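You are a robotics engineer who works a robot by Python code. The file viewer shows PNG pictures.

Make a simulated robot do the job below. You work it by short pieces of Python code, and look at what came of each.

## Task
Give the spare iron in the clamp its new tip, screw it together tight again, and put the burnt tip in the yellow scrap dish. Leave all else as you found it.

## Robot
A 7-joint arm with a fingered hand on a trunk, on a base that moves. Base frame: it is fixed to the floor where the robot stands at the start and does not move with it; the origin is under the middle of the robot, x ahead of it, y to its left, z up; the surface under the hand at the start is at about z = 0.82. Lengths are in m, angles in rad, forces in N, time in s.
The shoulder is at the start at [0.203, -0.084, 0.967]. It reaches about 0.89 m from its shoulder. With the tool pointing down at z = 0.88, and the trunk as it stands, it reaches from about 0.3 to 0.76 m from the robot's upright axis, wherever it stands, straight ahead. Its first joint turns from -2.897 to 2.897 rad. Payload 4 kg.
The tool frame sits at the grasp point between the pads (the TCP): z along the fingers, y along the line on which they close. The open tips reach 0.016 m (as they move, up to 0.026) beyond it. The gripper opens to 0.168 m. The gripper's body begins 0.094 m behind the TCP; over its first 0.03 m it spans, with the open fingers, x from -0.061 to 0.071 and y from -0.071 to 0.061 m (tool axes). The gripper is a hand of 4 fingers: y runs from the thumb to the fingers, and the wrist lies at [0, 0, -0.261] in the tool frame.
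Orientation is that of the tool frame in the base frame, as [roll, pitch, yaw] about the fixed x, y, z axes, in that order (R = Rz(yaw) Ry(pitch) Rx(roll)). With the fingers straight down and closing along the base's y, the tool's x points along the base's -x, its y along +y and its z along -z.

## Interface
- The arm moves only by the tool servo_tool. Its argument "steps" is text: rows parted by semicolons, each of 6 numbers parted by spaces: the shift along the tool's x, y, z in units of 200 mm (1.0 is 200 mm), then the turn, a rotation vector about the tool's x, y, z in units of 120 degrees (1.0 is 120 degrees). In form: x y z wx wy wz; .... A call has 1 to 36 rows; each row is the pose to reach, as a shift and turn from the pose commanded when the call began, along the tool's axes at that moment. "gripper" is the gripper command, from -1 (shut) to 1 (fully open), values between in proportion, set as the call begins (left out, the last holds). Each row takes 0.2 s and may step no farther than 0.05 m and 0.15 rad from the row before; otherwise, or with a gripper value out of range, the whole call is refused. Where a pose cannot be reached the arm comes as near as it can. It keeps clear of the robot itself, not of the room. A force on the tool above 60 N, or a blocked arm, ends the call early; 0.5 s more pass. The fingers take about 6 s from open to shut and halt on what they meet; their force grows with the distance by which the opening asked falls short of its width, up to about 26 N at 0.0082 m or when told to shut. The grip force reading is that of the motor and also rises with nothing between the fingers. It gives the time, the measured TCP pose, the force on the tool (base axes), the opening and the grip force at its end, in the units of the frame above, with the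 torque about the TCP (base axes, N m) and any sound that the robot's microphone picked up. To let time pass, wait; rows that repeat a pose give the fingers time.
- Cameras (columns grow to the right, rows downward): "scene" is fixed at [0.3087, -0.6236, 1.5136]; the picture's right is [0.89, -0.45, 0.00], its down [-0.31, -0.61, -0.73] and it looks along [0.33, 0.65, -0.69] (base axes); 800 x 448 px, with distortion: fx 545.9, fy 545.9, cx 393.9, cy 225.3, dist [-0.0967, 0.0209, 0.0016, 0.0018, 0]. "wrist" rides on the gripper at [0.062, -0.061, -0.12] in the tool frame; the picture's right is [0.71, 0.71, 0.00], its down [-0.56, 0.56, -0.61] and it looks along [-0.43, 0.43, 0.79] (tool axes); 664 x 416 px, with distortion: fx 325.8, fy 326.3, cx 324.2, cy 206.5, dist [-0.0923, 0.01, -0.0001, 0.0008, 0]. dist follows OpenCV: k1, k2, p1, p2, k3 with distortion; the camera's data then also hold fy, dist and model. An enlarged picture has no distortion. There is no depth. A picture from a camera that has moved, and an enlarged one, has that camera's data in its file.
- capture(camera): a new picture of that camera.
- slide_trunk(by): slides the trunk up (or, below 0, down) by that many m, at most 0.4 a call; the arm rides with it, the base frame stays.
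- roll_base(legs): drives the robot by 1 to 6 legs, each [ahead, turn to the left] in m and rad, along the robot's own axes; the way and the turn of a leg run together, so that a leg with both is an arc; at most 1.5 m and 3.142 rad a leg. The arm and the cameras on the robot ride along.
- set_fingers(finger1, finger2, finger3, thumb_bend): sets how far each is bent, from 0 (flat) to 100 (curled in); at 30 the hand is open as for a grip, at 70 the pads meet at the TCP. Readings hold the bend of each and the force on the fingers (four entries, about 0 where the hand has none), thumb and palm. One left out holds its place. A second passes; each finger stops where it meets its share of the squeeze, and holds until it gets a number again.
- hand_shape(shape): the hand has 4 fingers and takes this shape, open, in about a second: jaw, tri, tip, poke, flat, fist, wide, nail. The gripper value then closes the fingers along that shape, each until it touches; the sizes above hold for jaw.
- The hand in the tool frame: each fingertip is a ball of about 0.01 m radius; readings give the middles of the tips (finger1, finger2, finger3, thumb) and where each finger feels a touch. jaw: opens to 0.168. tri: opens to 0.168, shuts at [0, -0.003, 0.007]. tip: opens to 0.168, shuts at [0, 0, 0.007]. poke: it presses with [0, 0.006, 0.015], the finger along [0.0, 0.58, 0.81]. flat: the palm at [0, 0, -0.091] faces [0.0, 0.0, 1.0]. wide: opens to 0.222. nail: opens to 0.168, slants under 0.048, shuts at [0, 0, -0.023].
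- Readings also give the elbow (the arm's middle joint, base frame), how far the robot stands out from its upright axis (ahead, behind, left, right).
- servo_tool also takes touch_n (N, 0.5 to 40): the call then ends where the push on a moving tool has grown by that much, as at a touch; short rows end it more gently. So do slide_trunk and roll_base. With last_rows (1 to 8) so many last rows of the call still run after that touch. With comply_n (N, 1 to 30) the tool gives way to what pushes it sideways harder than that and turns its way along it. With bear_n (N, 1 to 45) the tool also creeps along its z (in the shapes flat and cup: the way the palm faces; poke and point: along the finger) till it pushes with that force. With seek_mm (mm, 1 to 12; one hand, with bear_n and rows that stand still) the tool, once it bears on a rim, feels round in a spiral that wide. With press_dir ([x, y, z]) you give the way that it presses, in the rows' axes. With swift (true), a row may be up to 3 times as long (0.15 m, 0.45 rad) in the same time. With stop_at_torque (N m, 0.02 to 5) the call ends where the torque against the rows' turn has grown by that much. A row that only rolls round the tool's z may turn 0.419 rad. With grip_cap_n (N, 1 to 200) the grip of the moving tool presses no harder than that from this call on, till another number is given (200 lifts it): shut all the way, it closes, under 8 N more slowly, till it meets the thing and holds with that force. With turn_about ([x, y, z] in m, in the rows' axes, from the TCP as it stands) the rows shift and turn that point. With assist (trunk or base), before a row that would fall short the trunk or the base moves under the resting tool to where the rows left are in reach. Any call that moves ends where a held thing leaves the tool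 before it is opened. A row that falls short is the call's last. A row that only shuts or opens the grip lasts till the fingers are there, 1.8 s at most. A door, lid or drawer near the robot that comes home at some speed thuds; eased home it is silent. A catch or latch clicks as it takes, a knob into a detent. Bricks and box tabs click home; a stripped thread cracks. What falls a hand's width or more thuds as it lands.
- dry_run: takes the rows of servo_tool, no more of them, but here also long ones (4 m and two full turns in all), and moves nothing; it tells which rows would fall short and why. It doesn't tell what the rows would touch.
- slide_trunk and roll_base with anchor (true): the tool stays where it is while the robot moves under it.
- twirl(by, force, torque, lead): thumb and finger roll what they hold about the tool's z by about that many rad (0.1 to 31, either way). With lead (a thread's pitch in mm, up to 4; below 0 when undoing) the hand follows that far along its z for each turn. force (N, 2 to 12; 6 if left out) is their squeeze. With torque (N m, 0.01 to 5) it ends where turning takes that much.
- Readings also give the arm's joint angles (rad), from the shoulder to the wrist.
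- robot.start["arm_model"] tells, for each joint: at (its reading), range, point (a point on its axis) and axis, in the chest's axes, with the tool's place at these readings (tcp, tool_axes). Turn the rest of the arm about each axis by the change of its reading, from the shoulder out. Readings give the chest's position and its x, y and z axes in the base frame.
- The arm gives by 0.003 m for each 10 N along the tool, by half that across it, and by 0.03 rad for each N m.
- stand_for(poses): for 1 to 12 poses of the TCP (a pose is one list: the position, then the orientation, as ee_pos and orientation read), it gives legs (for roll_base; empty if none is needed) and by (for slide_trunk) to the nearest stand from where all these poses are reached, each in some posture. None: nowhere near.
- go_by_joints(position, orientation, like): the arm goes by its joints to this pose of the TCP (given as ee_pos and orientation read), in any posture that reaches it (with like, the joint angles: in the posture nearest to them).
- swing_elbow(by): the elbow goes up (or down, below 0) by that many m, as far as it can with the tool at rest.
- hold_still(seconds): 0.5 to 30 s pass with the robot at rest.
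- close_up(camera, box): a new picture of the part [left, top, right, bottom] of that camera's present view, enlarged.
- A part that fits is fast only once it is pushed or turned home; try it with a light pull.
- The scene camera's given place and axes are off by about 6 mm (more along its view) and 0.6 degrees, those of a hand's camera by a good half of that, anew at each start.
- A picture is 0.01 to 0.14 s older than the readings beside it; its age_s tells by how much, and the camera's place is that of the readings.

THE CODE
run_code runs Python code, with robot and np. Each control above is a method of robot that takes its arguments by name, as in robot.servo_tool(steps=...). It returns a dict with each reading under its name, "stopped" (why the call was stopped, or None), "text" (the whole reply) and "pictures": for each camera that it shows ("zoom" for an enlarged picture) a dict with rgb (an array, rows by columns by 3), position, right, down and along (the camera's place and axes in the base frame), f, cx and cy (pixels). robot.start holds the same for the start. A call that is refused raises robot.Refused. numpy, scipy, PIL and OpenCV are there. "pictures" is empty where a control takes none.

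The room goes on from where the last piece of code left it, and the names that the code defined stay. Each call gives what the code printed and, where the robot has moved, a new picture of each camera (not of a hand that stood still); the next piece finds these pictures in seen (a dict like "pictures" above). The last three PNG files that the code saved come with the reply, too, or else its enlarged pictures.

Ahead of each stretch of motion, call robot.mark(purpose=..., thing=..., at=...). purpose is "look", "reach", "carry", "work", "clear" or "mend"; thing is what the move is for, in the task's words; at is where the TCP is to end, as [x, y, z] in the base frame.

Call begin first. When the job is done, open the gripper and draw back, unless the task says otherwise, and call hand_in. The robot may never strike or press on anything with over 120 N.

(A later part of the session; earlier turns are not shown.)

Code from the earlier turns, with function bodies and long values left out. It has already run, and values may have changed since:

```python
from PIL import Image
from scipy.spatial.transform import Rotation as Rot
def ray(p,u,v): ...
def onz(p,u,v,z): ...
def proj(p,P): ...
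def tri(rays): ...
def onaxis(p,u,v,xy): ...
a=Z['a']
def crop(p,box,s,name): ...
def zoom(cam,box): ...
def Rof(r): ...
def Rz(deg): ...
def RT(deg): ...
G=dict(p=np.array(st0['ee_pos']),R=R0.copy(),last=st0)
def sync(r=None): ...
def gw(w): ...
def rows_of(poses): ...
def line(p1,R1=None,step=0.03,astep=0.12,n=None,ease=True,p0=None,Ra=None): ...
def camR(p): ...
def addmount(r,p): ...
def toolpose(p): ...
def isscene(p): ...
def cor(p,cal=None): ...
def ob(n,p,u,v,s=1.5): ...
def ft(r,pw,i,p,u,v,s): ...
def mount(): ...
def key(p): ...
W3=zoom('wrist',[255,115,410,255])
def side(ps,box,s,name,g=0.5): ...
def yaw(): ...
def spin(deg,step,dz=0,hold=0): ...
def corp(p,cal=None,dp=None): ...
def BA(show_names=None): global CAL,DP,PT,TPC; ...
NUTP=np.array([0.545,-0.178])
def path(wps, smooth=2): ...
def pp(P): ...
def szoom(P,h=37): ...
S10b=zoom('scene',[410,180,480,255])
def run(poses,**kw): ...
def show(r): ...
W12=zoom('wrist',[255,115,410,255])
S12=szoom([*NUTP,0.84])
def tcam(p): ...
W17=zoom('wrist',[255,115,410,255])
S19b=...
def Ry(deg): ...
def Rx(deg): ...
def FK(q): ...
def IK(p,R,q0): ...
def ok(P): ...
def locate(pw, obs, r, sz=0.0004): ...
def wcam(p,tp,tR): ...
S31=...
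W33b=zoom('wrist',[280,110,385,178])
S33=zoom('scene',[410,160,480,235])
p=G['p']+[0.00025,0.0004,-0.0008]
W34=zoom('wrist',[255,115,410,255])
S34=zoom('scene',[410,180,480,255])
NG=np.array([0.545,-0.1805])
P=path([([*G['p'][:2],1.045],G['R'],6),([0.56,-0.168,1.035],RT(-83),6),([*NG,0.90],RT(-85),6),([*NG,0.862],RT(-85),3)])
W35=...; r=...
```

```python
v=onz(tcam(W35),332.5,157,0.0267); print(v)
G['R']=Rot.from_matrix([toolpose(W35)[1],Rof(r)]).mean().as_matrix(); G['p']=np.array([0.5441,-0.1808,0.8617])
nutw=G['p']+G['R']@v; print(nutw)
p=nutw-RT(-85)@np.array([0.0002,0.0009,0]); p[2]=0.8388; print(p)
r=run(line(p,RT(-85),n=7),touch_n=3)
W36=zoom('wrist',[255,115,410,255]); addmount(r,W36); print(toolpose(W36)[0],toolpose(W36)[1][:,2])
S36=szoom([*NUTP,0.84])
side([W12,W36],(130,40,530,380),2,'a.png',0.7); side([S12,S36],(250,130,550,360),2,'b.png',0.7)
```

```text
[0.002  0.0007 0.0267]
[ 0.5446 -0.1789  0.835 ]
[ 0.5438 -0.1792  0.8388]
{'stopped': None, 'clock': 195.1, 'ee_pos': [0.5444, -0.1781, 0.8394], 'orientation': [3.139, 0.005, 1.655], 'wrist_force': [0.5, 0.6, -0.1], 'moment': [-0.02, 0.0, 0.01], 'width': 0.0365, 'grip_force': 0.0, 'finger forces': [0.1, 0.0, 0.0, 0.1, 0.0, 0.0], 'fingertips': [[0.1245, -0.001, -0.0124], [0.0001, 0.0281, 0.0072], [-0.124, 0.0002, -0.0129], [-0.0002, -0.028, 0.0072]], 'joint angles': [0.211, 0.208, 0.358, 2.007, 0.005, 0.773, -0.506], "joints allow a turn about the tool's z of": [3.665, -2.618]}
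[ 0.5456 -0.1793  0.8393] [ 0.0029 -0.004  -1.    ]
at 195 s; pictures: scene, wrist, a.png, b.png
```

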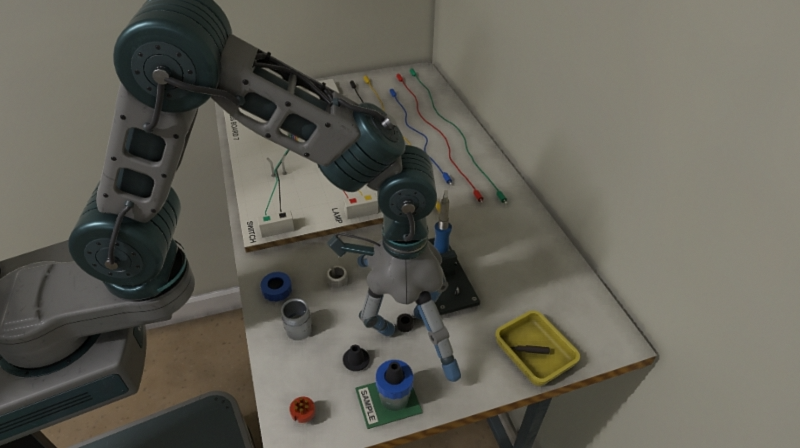

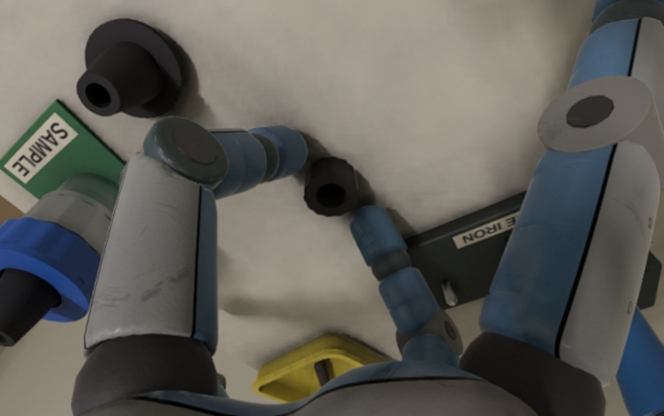

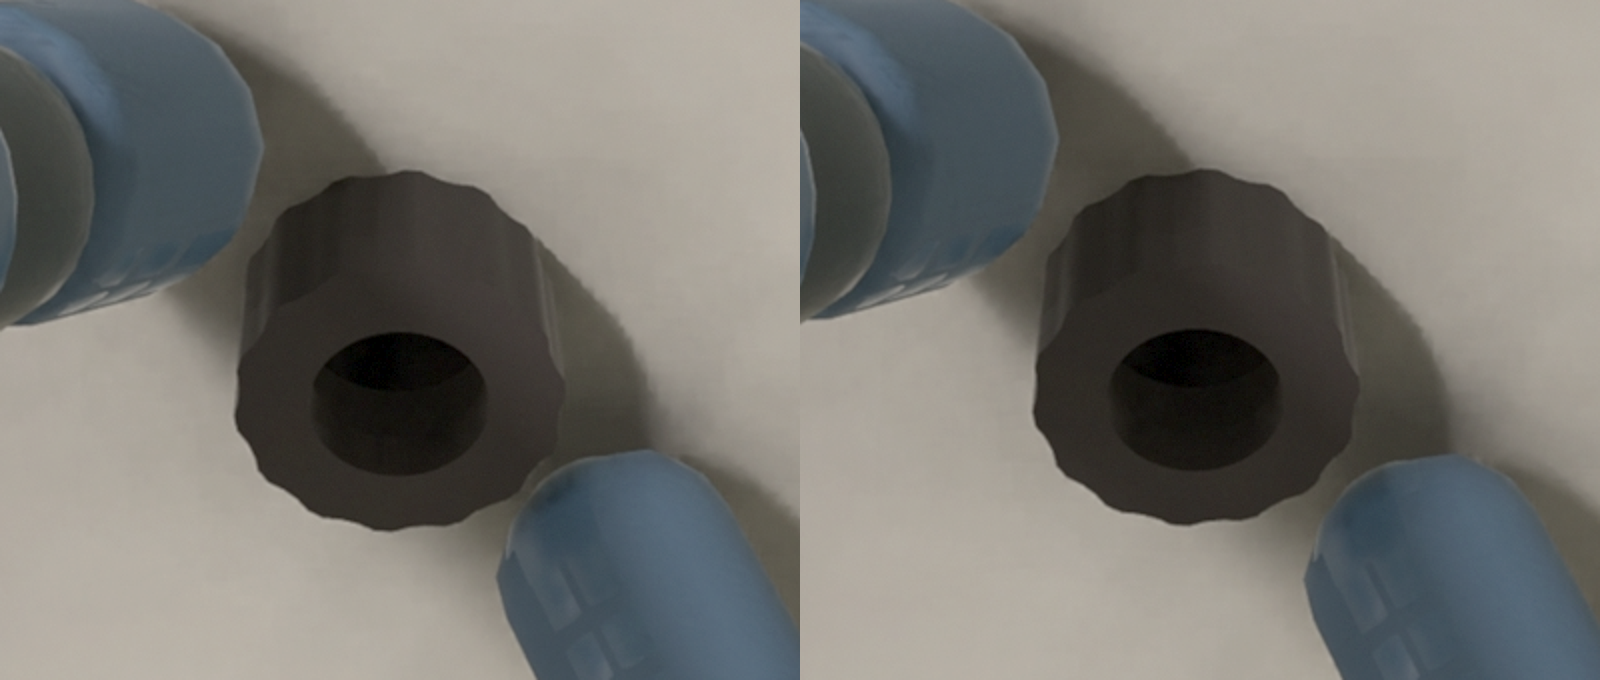

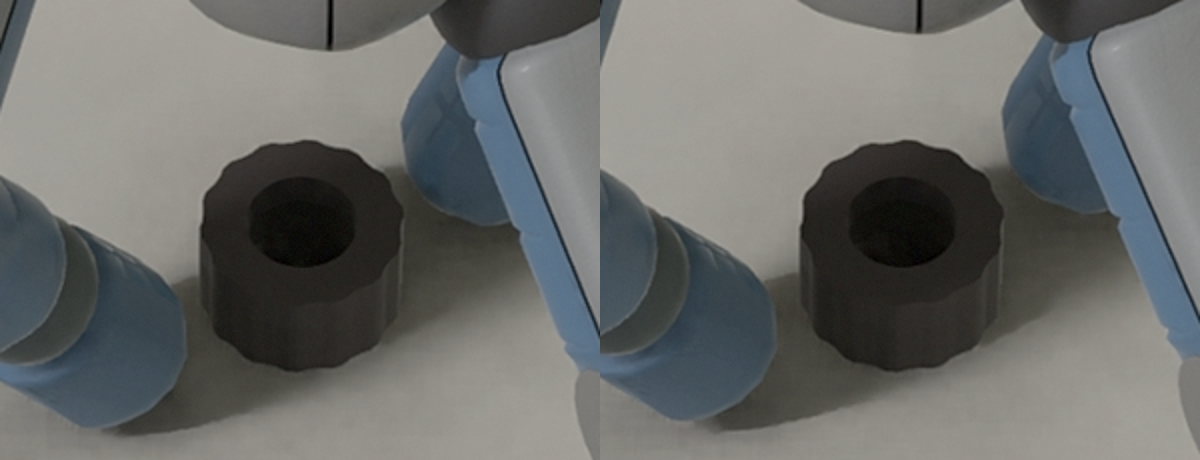

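```python
r=run([(G['p']+[0,-0.0002,-0.0008],G['R'])]*6,gripper=-1,grip_cap_n=7)
W37=zoom('wrist',[255,115,410,255])
P=path([([*G['p'][:2],0.875],RT(-85),3),([0.558,-0.17,1.022],RT(-83),5),([0.6493,-0.1052,1.025],RT(-79),7),([0.6493,-0.1052,1.018],RT(-79),2)])
if r['finger forces'][1]>3 and r['finger forces'][4]>3 and r['width']>0.018 and ok(P):
    robot.mark(purpose="carry",thing="nut of the spare iron",at=[0.650,-0.105,0.95])
    r=run(P)
    W38=zoom('wrist',[255,115,410,255]); addmount(r,W38); print(toolpose(W38)[0],toolpose(W38)[1][:,2])
    S38=zoom('scene',[410,160,480,235])
```

```text
{'stopped': None, 'clock': 197.4, 'ee_pos': [0.5439, -0.1794, 0.8381], 'orientation': [3.139, 0.005, 1.655], 'wrist_force': [-0.2, 0.2, 0.9], 'mean force': [0.04, -0.11, -0.08], 'moment': [0.03, 0.0, 0.0], 'width': 0.0218, 'grip_force': 7.0, 'finger forces': [0.0, 6.5, 0.0, 0.0, 6.6, 0.0], 'fingertips': [[0.0997, -0.0003, 0.0043], [-0.0008, 0.0202, 0.0054], [-0.0985, -0.0005, 0.0044], [-0.0001, -0.0176, 0.0064]], 'touch': [None, [-0.0001, 0.0135, 0.0062], None, [0.0, -0.0115, 0.0071]], 'joint angles': [0.211, 0.208, 0.36, 2.009, 0.005, 0.77, -0.506], "joints allow a turn about the tool's z of": [3.665, -2.618]}
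{'stopped': None, 'clock': 201.6, 'ee_pos': [0.6519, -0.1055, 1.0177], 'orientation': [-3.136, 0.002, 1.754], 'wrist_force': [-0.3, 0.0, 0.6], 'moment': [-0.02, 0.0, -0.01], 'width': 0.0218, 'grip_force': 7.2, 'finger forces': [0.0, 6.6, 0.0, 0.0, 6.6, 0.0], 'fingertips': [[0.098, -0.0001, 0.0057], [-0.0008, 0.0202, 0.0054], [-0.0977, 0.0003, 0.0051], [-0.0001, -0.0176, 0.0064]], 'touch': [None, [0.0003, 0.0132, 0.0061], None, [0.0007, -0.0105, 0.0065]], 'joint angles': [0.12, 0.068, 0.456, 1.197, 0.04, 1.494, -0.412], "joints allow a turn about the tool's z of": [4.189, -3.491]}
[ 0.6518 -0.1048  1.0175] [-0.005  -0.0022 -1.    ]
at 202 s; pictures: scene, wrist, 208_zoom.png, 211_zoom.png, 212_zoom.png
```

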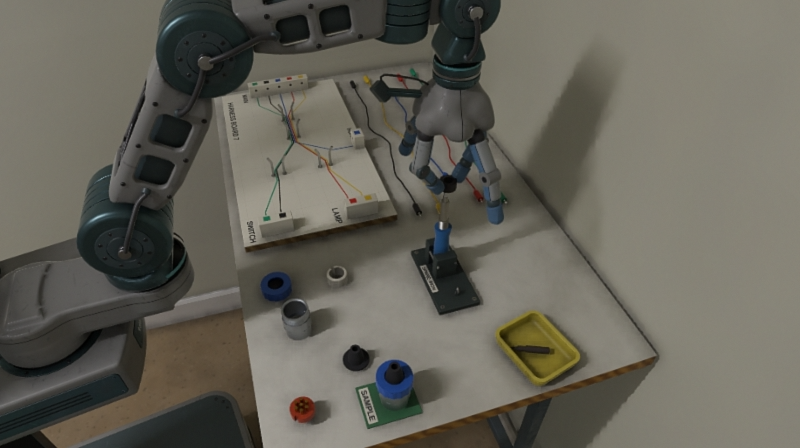

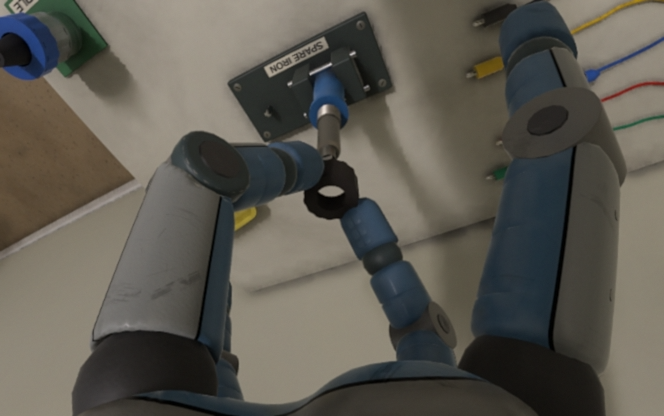

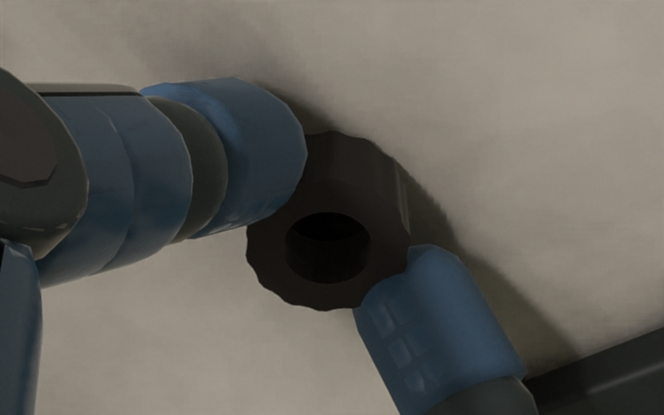

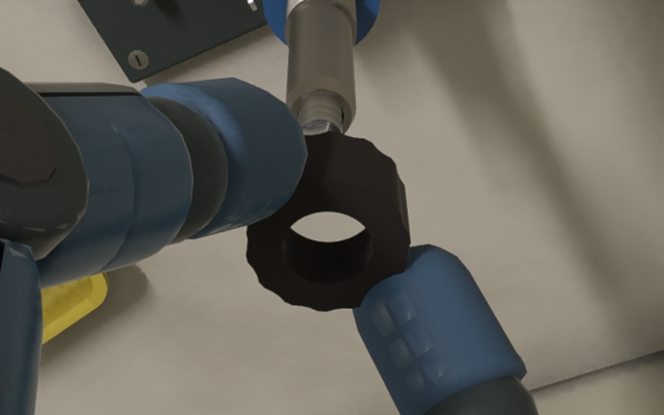

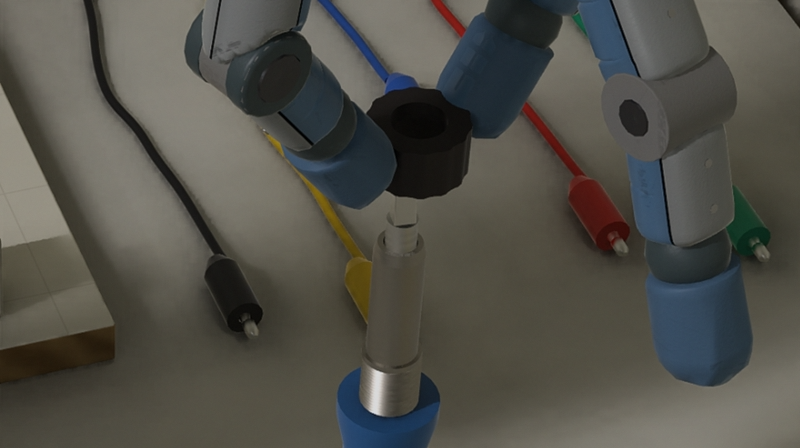

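```python
G['R']=Rot.from_matrix([toolpose(W38)[1],Rof(r)]).mean().as_matrix(); G['p']=np.array([0.6518,-0.1051,1.0176])
p=G['p']+[-0.0023,0.0001,-0.003]
r=run([(p,RT(-79))]+line(p+[0,0,-0.019],n=6,p0=p,Ra=RT(-79),ease=False))
W39=zoom('wrist',[255,115,410,255]); addmount(r,W39); print(toolpose(W39)[0],toolpose(W39)[1][:,2])
S39=zoom('scene',[410,160,480,235])
def overlay():
    pass
side([S38,S39],(340,70,490,430),3,'a.png',0.55); side([W39],(200,0,460,330),3,'b.png',0.55)
print([proj(cor(S39),[0.6503,-0.1045,z]) for z in(0.9386,0.975,0.992)])
```

```text
{'stopped': None, 'clock': 203.3, 'ee_pos': [0.6475, -0.1039, 0.9946], 'orientation': [3.134, -0.001, 1.763], 'wrist_force': [-0.3, -0.7, 0.0], 'moment': [0.01, 0.0, 0.01], 'width': 0.0218, 'grip_force': 7.0, 'finger forces': [0.0, 6.6, 0.0, 0.0, 6.5, 0.0], 'fingertips': [[0.098, -0.0001, 0.0057], [-0.0008, 0.0202, 0.0054], [-0.0977, 0.0003, 0.0051], [-0.0001, -0.0176, 0.0064]], 'touch': [None, [0.0004, 0.0143, 0.0058], None, [0.0, -0.0109, 0.0068]], 'joint angles': [0.117, 0.087, 0.428, 1.316, -0.017, 1.393, -0.379], "joints allow a turn about the tool's z of": [3.491, -3.84]}
[ 0.648  -0.1045  0.9946] [ 0.0074  0.0023 -1.    ]
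[array([392.6281, 351.4001]), array([401.4284, 245.4397]), array([405.7269, 193.6841])]
at 203 s; pictures: scene, wrist, a.png, b.png
```

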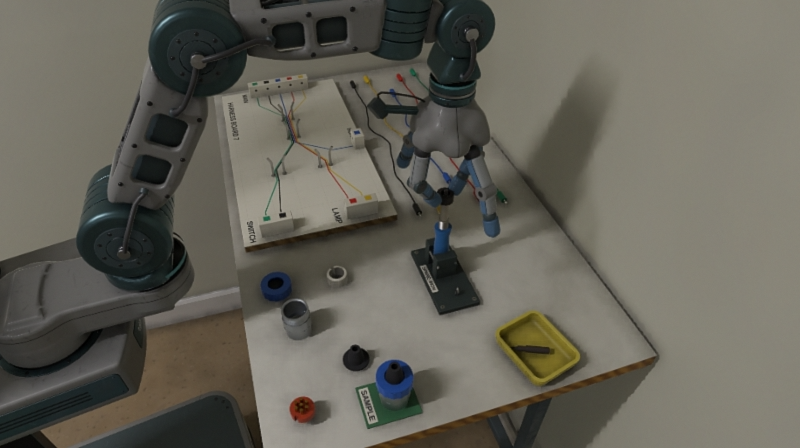

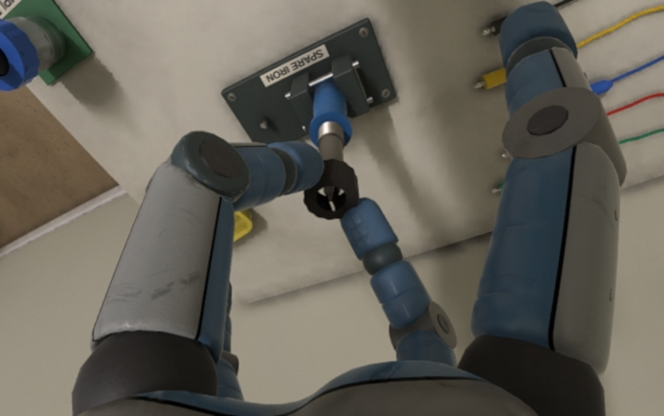

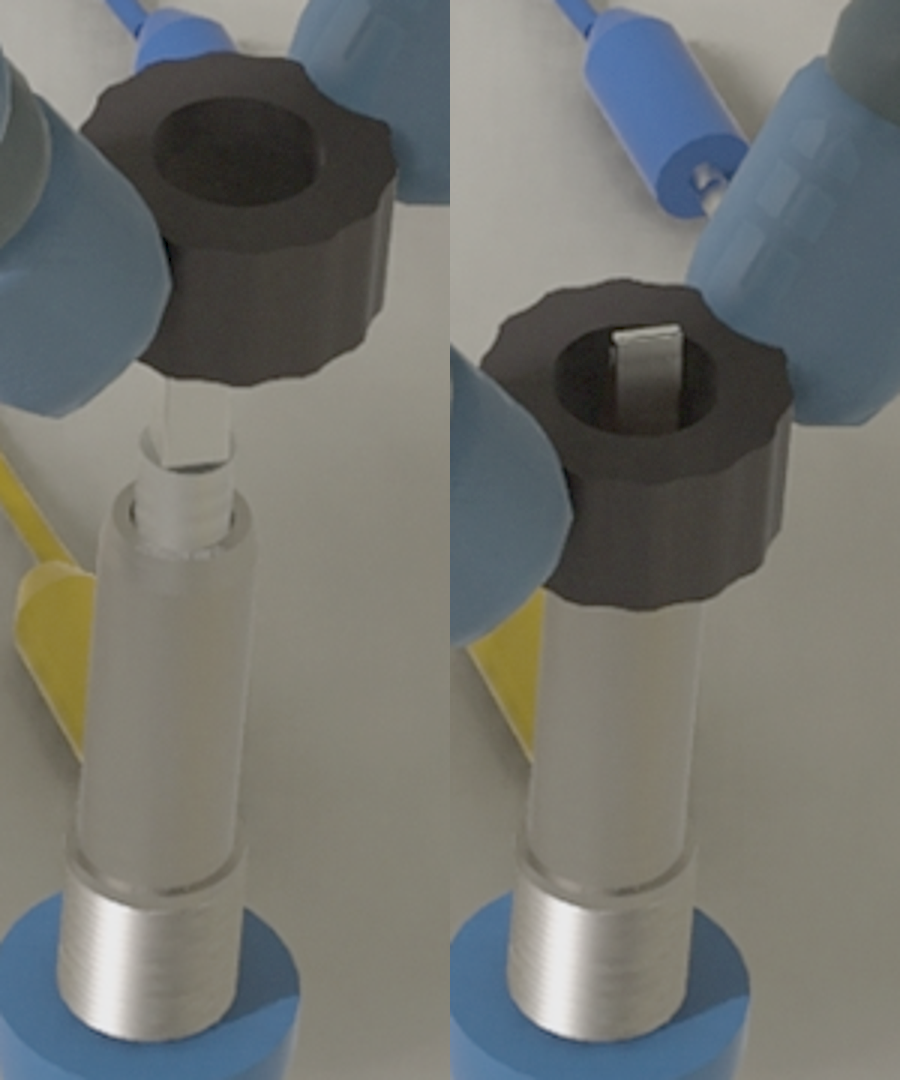

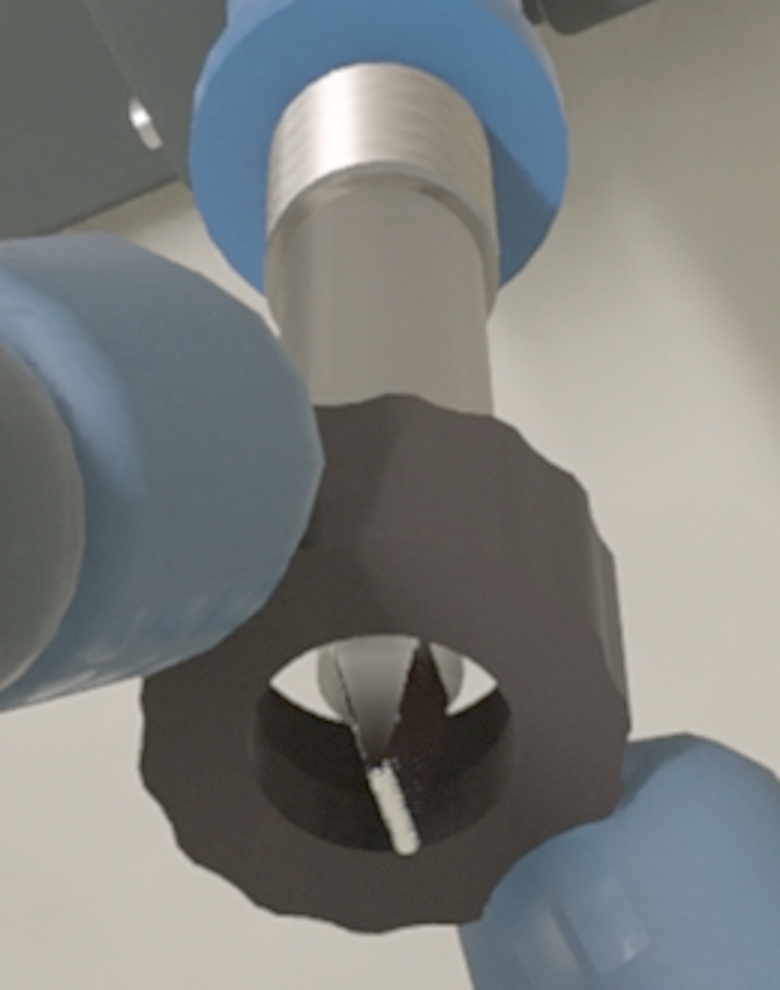

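```python
p=G['p']+[0.0008,0,-0.001]
P=[(p,G['R'])]+line(p+[0,0,-0.036],n=16,p0=p,ease=False)
r=run(P,touch_n=2.5); G['p'][:2]=p[:2]
W40=zoom('wrist',[255,115,410,255]); addmount(r,W40); print(G['p'],toolpose(W40)[0],toolpose(W40)[1][:,2])
S40=zoom('scene',[410,180,480,255]); side([a,S40],(330,40,460,310),3,'a.png',0.6); Image.fromarray(np.asarray(W40['rgb']).astype(np.uint8)).save('c.png')
```

```text
{'stopped': None, 'clock': 207.0, 'ee_pos': [0.6487, -0.1051, 0.9589], 'orientation': [3.134, -0.001, 1.763], 'wrist_force': [0.2, 0.3, 0.0], 'moment': [-0.02, 0.01, 0.01], 'width': 0.0222, 'grip_force': 7.2, 'finger forces': [0.0, 6.6, 0.0, 0.0, 6.7, 0.0], 'fingertips': [[0.098, -0.0001, 0.0057], [-0.0003, 0.0221, 0.0068], [-0.0977, 0.0003, 0.0051], [0.0002, -0.0169, 0.0057]], 'touch': [None, [0.0005, 0.0141, 0.0057], None, [0.0001, -0.0101, 0.0063]], 'joint angles': [0.113, 0.089, 0.45, 1.41, -0.01, 1.276, -0.386], "joints allow a turn about the tool's z of": [3.491, -2.793]}
[ 0.6503 -0.105   0.9586] [ 0.648  -0.1041  0.9586] [ 0.0072  0.0034 -1.    ]
at 207 s; pictures: scene, wrist, a.png, c.png
```

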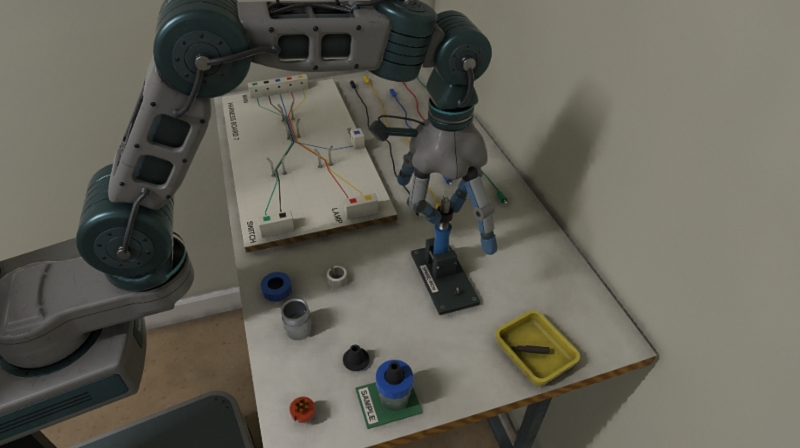

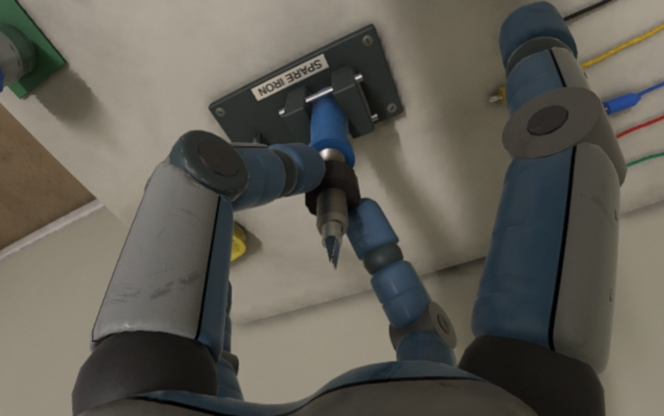

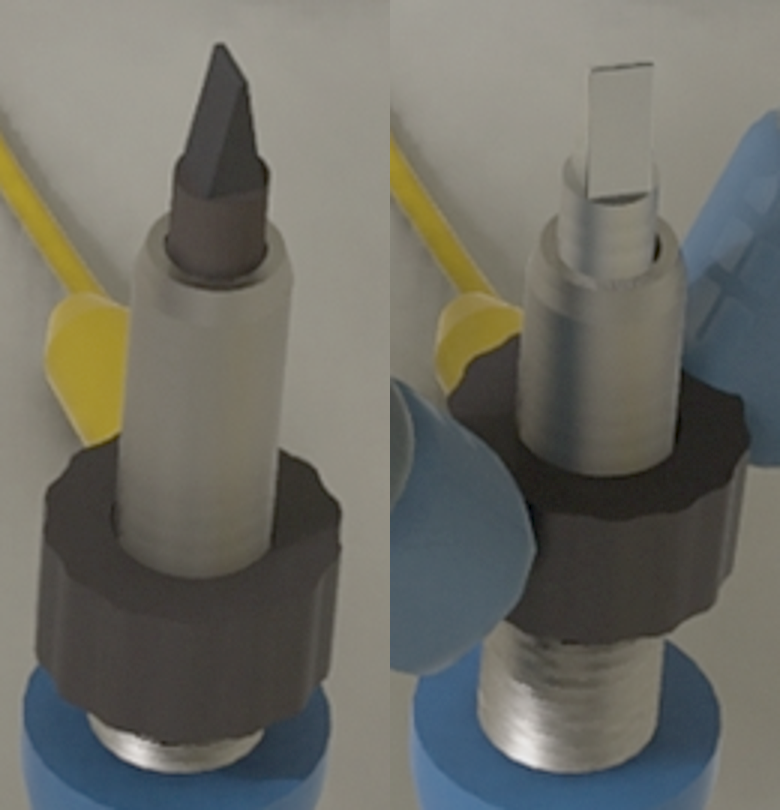

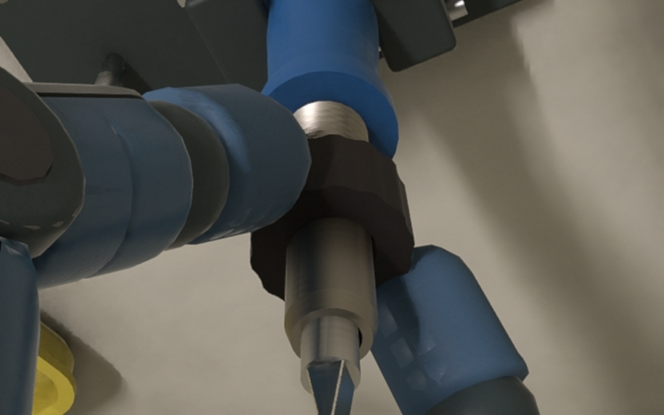

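```python
p=G['p']+[0.0005,0,-0.001]
P=[(p,G['R'])]+line(p+[0,0,-0.011],n=11,p0=p,ease=False)
r=run(P,touch_n=2.5); G['p'][:2]=p[:2]
W41=zoom('wrist',[255,115,410,255]); addmount(r,W41); print(G['p'],toolpose(W41)[0],toolpose(W41)[1][:,2])
S41=zoom('scene',[410,180,480,255]); side([a,S41],(330,40,460,310),3,'a.png',0.6); side([W3,W41],(150,50,500,410),2,'b.png')
```

```text
{'stopped': "stopped in row 10: the force on the tool changed by as much as was asked; the commanded pose now lies on the row's line, as far along as the tool got", 'clock': 209.6, 'ee_pos': [0.6499, -0.1039, 0.9513], 'orientation': [3.134, -0.001, 1.763], 'wrist_force': [-1.6, 0.3, 0.8], 'moment': [-0.01, 0.01, -0.01], 'width': 0.0207, 'grip_force': 7.0, 'finger forces': [0.0, 6.9, 0.1, 0.1, 7.7, 0.0], 'fingertips': [[0.098, -0.0001, 0.0057], [-0.0002, 0.0189, 0.0053], [-0.0977, 0.0003, 0.0051], [0.0006, -0.0194, 0.0073]], 'touch': [None, [0.0007, 0.0133, 0.0057], None, [-0.0001, -0.0116, 0.007]], 'joint angles': [0.113, 0.089, 0.457, 1.424, -0.009, 1.253, -0.386], "joints allow a turn about the tool's z of": [3.491, -2.793], 'stopped in row 10': "the force on the tool changed by as much as was asked; the commanded pose now lies on the row's line, as far along as the tool got"}
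[ 0.6508 -0.105   0.9513] [ 0.6501 -0.104   0.951 ] [ 0.007   0.0026 -1.    ]
at 210 s; pictures: scene, wrist, a.png, b.png
```

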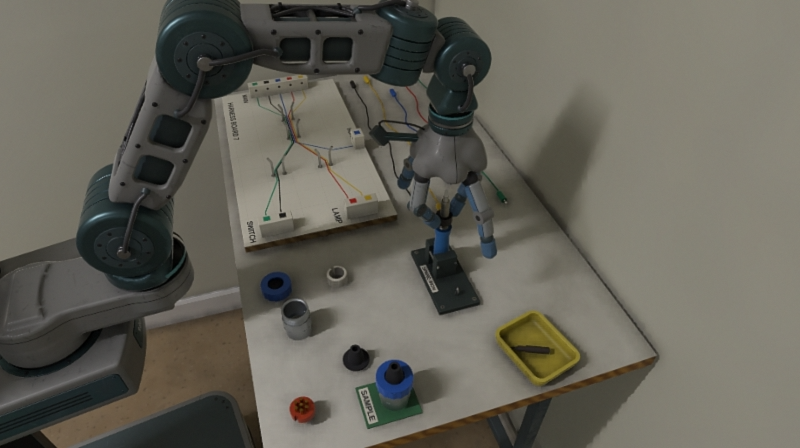

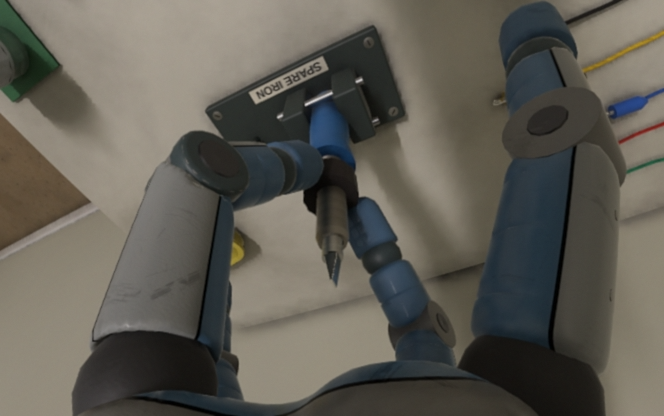

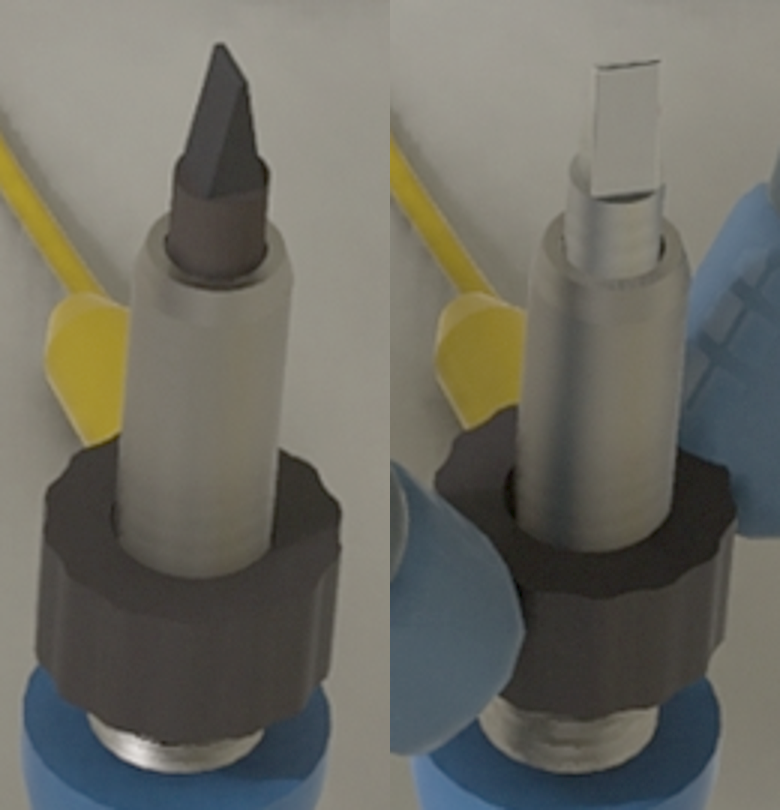

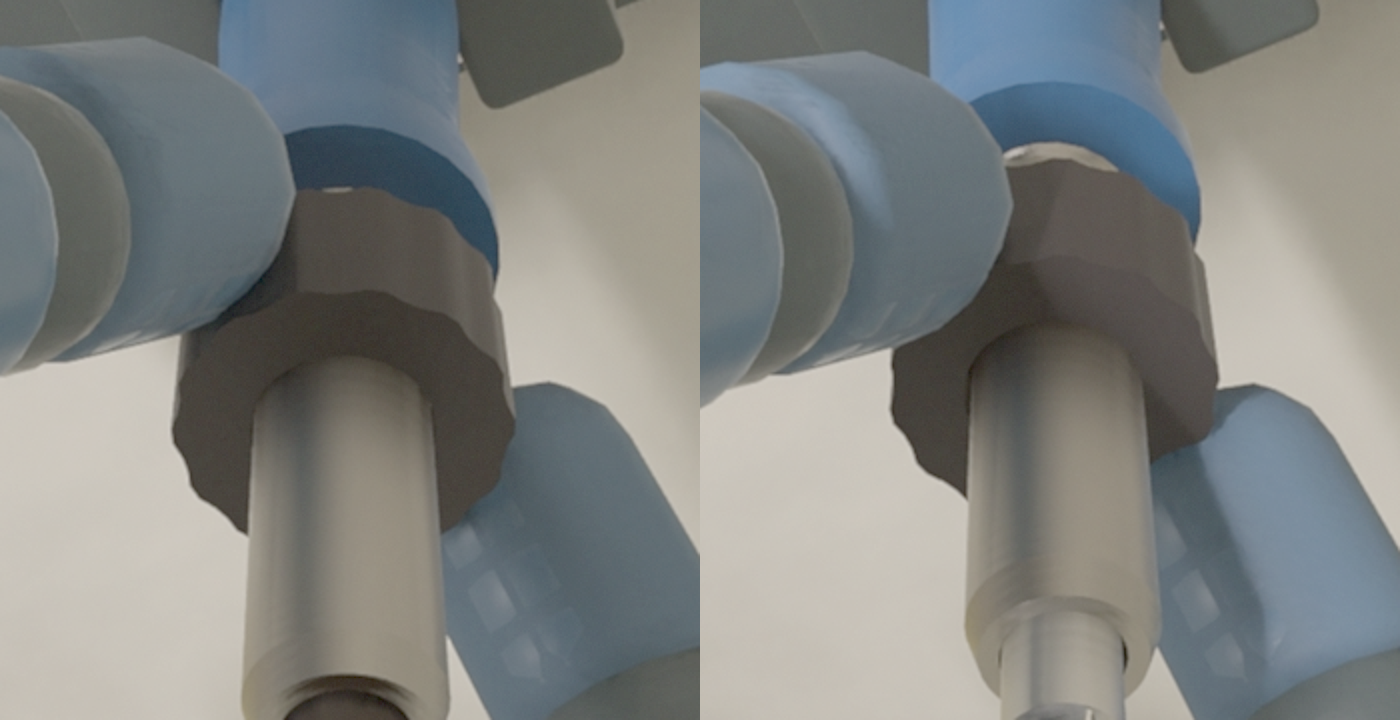

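```python
robot.mark(purpose="work",thing="nut of the spare iron",at=[0.6503,-0.1047,0.944])
p=G['p']+[-0.0002,-0.0002,-0.0005]
P=[(p,RT(-84))]+[(p,RT(-84-175*i/12)) for i in range(1,13)]
if ok(P):
    r=run(P,stop_at_torque=0.12)
W42=zoom('wrist',[255,115,410,255]); addmount(r,W42); print(G['p'],toolpose(W42)[0],toolpose(W42)[1][:,2])
S42=zoom('scene',[410,180,480,255]); side([a,S41,S42],(330,150,460,310),4,'a.png',0.6); side([W41,W42],(150,50,500,410),2,'b.png')
```

```text
{'stopped': None, 'clock': 212.7, 'ee_pos': [0.6506, -0.1048, 0.9506], 'orientation': [-3.134, -0.001, -1.385], 'wrist_force': [3.9, 0.2, 2.4], 'moment': [-0.01, -0.04, 0.04], 'width': 0.0205, 'grip_force': 7.2, 'finger forces': [0.0, 5.8, 0.0, 0.0, 9.1, 0.0], 'fingertips': [[0.098, -0.0001, 0.0057], [-0.0002, 0.0189, 0.0053], [-0.0977, 0.0003, 0.0051], [0.0006, -0.0194, 0.0073]], 'touch': [None, [0.0001, 0.0115, 0.0051], None, [0.0003, -0.0116, 0.0064]], 'joint angles': [-0.223, 0.546, 0.532, 1.311, -0.01, 1.292, 2.641], "joints allow a turn about the tool's z of": [0.349, -5.934]}
[ 0.6506 -0.1052  0.9508] [ 0.6512 -0.1033  0.9503] [ 0.0067 -0.0003 -1.    ]
at 213 s; pictures: scene, wrist, a.png, b.png
```

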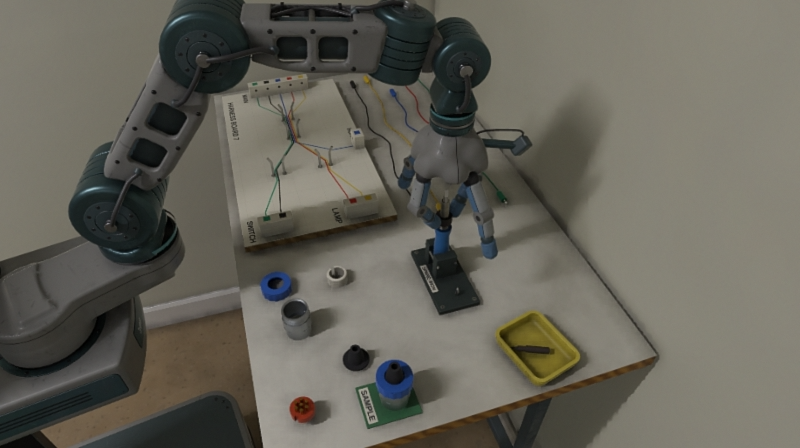

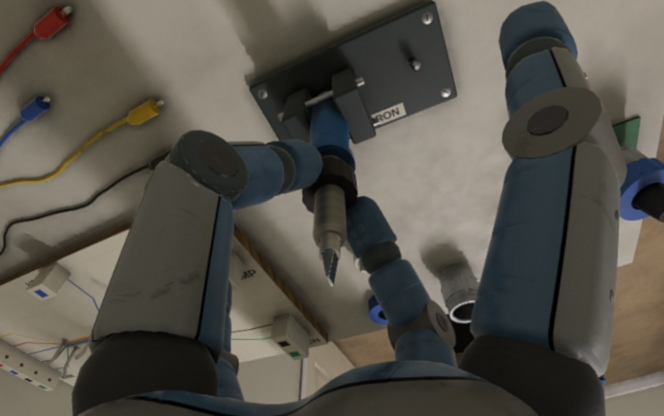

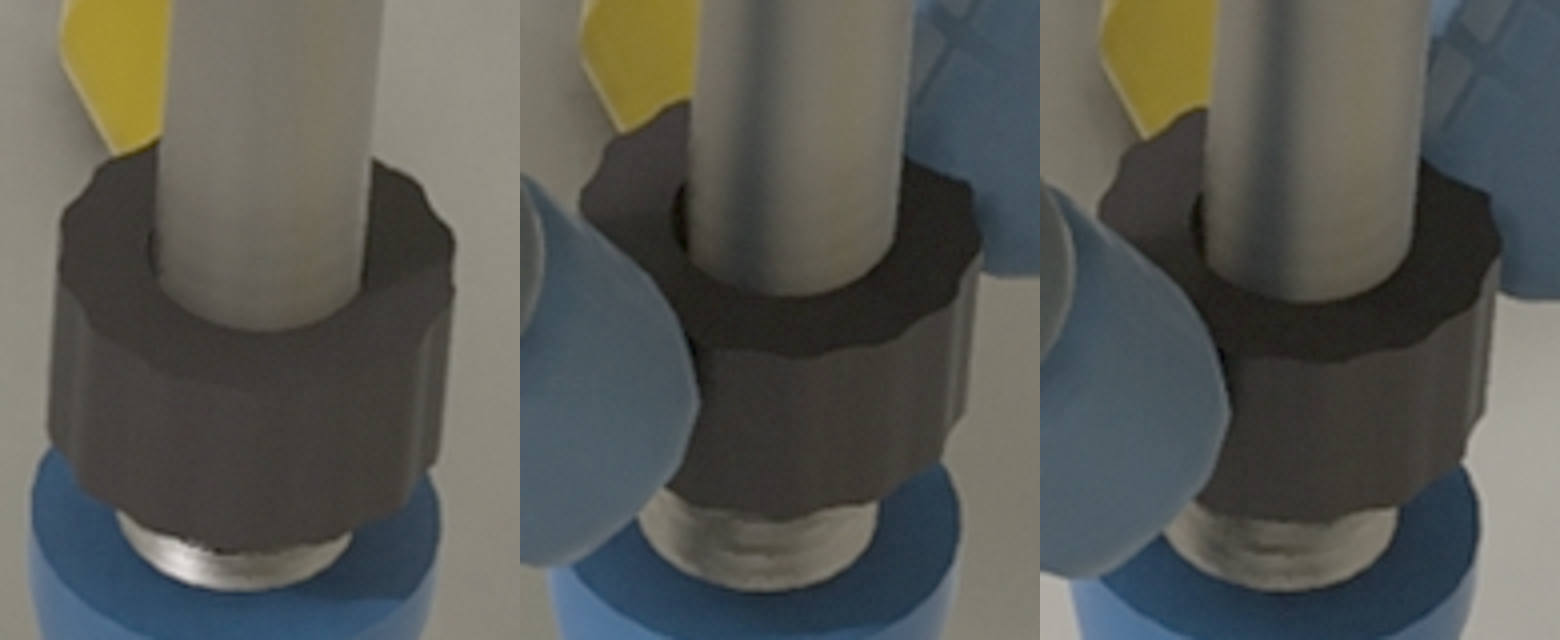

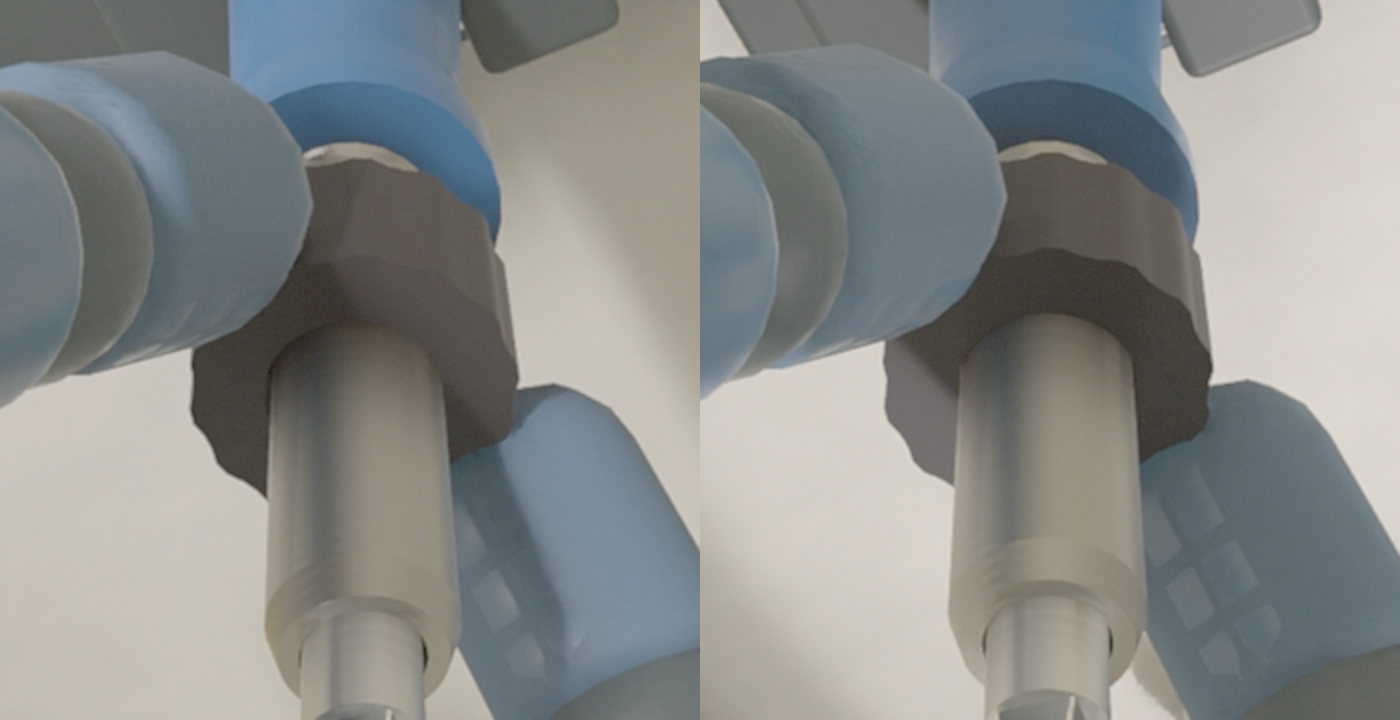

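```python
def regrip(z,cap,th0=-259,th1=61):
    r=run([(G['p'],G['R'])]*2,gripper=gw(0.035))
    assert r['width']>0.03
    p=np.array([0.6508,-0.1053,z]); n=int(np.ceil((th1-th0-4)/23))
    P=[(p,RT(th0+4))]+[(p,RT(th0+4+(th1-th0-4)*i/n)) for i in range(1,n+1)]
    assert ok(P)
    r=run(P); assert not r['stopped']
    r=run([(p,G['R'])]*3,gripper=-1,grip_cap_n=cap)
    assert r['finger forces'][1]>2 and r['finger forces'][4]>2
    return r
def stroke(th0=61,th1=-259,step=20,tq=0.12):
    p=G['p']+[0,0,-0.0005]; n=int(np.ceil((th0-5-th1)/step))
    P=[(p,RT(th0-5))]+[(p,RT(th0-5+(th1-th0+5)*i/n)) for i in range(1,n+1)]
    assert ok(P)
    return run(P,stop_at_torque=tq)
r=regrip(0.9458,7); r=stroke()
W43=zoom('wrist',[255,115,410,255]); addmount(r,W43); print(G['p'],toolpose(W43)[0],toolpose(W43)[1][:,2])
S43=zoom('scene',[410,180,480,255]); side([a,S42,S43],(330,150,460,310),4,'a.png',0.6); side([W42,W43],(150,50,500,410),2,'b.png')
```

```text
{'stopped': None, 'clock': 214.1, 'ee_pos': [0.6502, -0.1046, 0.9503], 'orientation': [-3.138, 0.0, -1.375], 'wrist_force': [0.0, -0.6, 0.0], 'mean force': [1.1, -0.08, 0.71], 'moment': [-0.01, 0.02, 0.01], 'width': 0.0358, 'grip_force': 0.1, 'finger forces': [0.0, 0.0, 0.0, 0.0, 0.0, 0.1], 'fingertips': [[0.1236, -0.0001, -0.0122], [0.0006, 0.0272, 0.0053], [-0.123, -0.0004, -0.0125], [0.0003, -0.0268, 0.0076]], 'joint angles': [-0.222, 0.543, 0.534, 1.309, -0.007, 1.293, 2.632], "joints allow a turn about the tool's z of": [0.349, -5.934]}
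would fall short: row 9, 10, 11, 12 (row 9: joint 5, 7 at its end (1 is at the shoulder); short by 0.001 m and 1.344 rad; another posture of the arm reaches the last pose; with assist the robot looks for a place from which the rows are in reach)
fingertips at the last pose, as now bent (base frame): [[0.591, -0.213, 0.957], [0.626, -0.092, 0.939], [0.709, 0.003, 0.957], [0.674, -0.118, 0.938]]
Traceback (most recent call last):
  File "code66", line 17, in <module>
    r=regrip(0.9458,7); r=stroke()
  File "code66", line 7, in regrip
    assert ok(P)
           ~~^^^
AssertionError
at 214 s; pictures: scene, wrist
```

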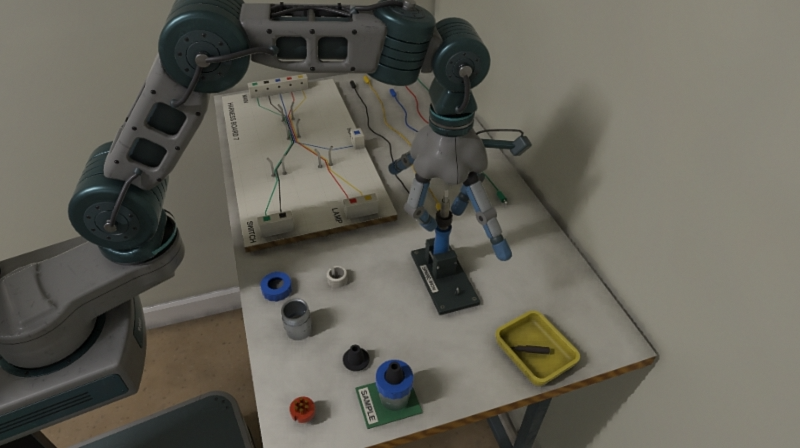

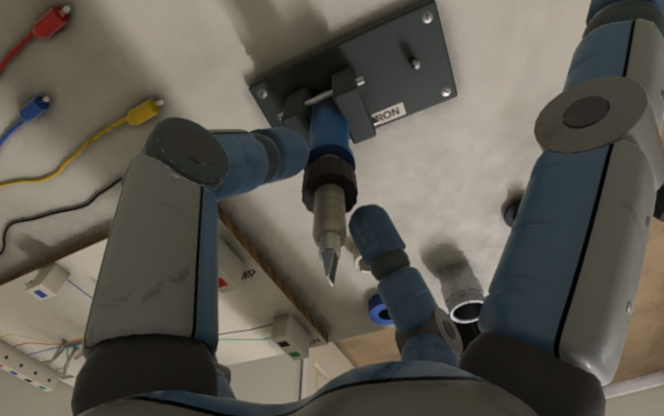

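```python
def rows_of(poses):
    out=[];w0=np.zeros(3)
    for p,R in poses:
        d=G['R'].T@(np.array(p)-G['p'])/0.2; w=Rot.from_matrix(G['R'].T@R).as_rotvec(); n=np.linalg.norm(w)
        if n>1e-6:
            alt=w-2*np.pi*w/n
            if np.linalg.norm(alt-w0)<np.linalg.norm(w-w0): w=alt
        w0=w
        out.append(' '.join('%.6f'%x for x in list(d)+list(w/np.radians(120))))
    return '; '.join(out)
def regrip(z,cap,th0=-259,th1=61,opened=False):
    if not opened:
        r=run([(G['p'],G['R'])]*2,gripper=gw(0.035)); assert r['width']>0.03
    p=np.array([0.6508,-0.1053,z]); n=int(np.ceil((th1-th0-4)/23))
    P=[(p,RT(th0+4))]+[(p,RT(th0+4+(th1-th0-4)*i/n)) for i in range(1,n+1)]
    assert ok(P)
    r=run(P); assert not r['stopped']
    r=run([(p,G['R'])]*3,gripper=-1,grip_cap_n=cap)
    assert r['finger forces'][1]>2 and r['finger forces'][4]>2
    return r
r=regrip(0.9458,7,opened=True); r=stroke()
W43=zoom('wrist',[255,115,410,255]); addmount(r,W43); print(G['p'],toolpose(W43)[0],toolpose(W43)[1][:,2])
S43=zoom('scene',[410,180,480,255]); side([a,S42,S43],(330,150,460,310),4,'a.png',0.6); side([W42,W43],(150,50,500,410),2,'b.png')
```

```text
{'stopped': None, 'clock': 217.6, 'ee_pos': [0.6502, -0.1045, 0.9455], 'orientation': [-3.139, 0.001, -2.07], 'wrist_force': [-0.1, -0.1, -0.9], 'moment': [0.03, -0.01, -0.03], 'width': 0.0358, 'grip_force': 0.1, 'finger forces': [0.0, 0.0, 0.0, 0.0, 0.1, 0.0], 'fingertips': [[0.1244, 0.0001, -0.0118], [0.0006, 0.0272, 0.0053], [-0.1242, 0.0002, -0.0129], [0.0003, -0.0268, 0.0076]], 'joint angles': [0.429, -0.347, 0.497, 1.384, -0.002, 1.258, -2.723], "joints allow a turn about the tool's z of": [5.934, -0.349]}
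{'stopped': None, 'clock': 219.3, 'ee_pos': [0.6503, -0.1042, 0.9453], 'orientation': [-3.138, 0.001, -2.077], 'wrist_force': [2.1, -0.5, 0.2], 'mean force': [1.09, -0.38, 0.14], 'moment': [-0.01, -0.07, 0.0], 'width': 0.0198, 'grip_force': 6.6, 'finger forces': [0.0, 5.9, 0.0, 0.0, 7.7, 0.0], 'fingertips': [[0.1072, -0.0002, 0.0], [-0.0003, 0.0193, 0.0057], [-0.1085, -0.0001, 0.0005], [-0.0002, -0.0198, 0.0072]], 'touch': [None, [-0.0004, 0.0124, 0.0074], None, [-0.0004, -0.0134, 0.0067]], 'joint angles': [0.429, -0.347, 0.494, 1.389, 0.0, 1.255, -2.717], "joints allow a turn about the tool's z of": [5.934, -0.349]}
{'stopped': None, 'clock': 223.1, 'ee_pos': [0.6502, -0.1047, 0.9438], 'orientation': [-3.138, 0.002, -1.382], 'wrist_force': [1.9, -0.6, 0.1], 'moment': [0.0, -0.04, 0.02], 'width': 0.02, 'grip_force': 7.3, 'finger forces': [0.0, 5.4, 0.0, 0.0, 8.2, 0.1], 'fingertips': [[0.0987, -0.0005, 0.0051], [0.0, 0.0201, 0.0055], [-0.0978, 0.0002, 0.0047], [0.0001, -0.0185, 0.0071]], 'touch': [None, [-0.0011, 0.0122, 0.0054], None, [0.0015, -0.0121, 0.0076]], 'joint angles': [-0.209, 0.531, 0.538, 1.325, -0.012, 1.278, 2.644], "joints allow a turn about the tool's z of": [0.349, -5.934]}
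[ 0.6508 -0.1053  0.9453] [ 0.6504 -0.1038  0.944 ] [ 0.0027  0.002  -1.    ]
at 223 s; pictures: scene, wrist, a.png, b.png
```

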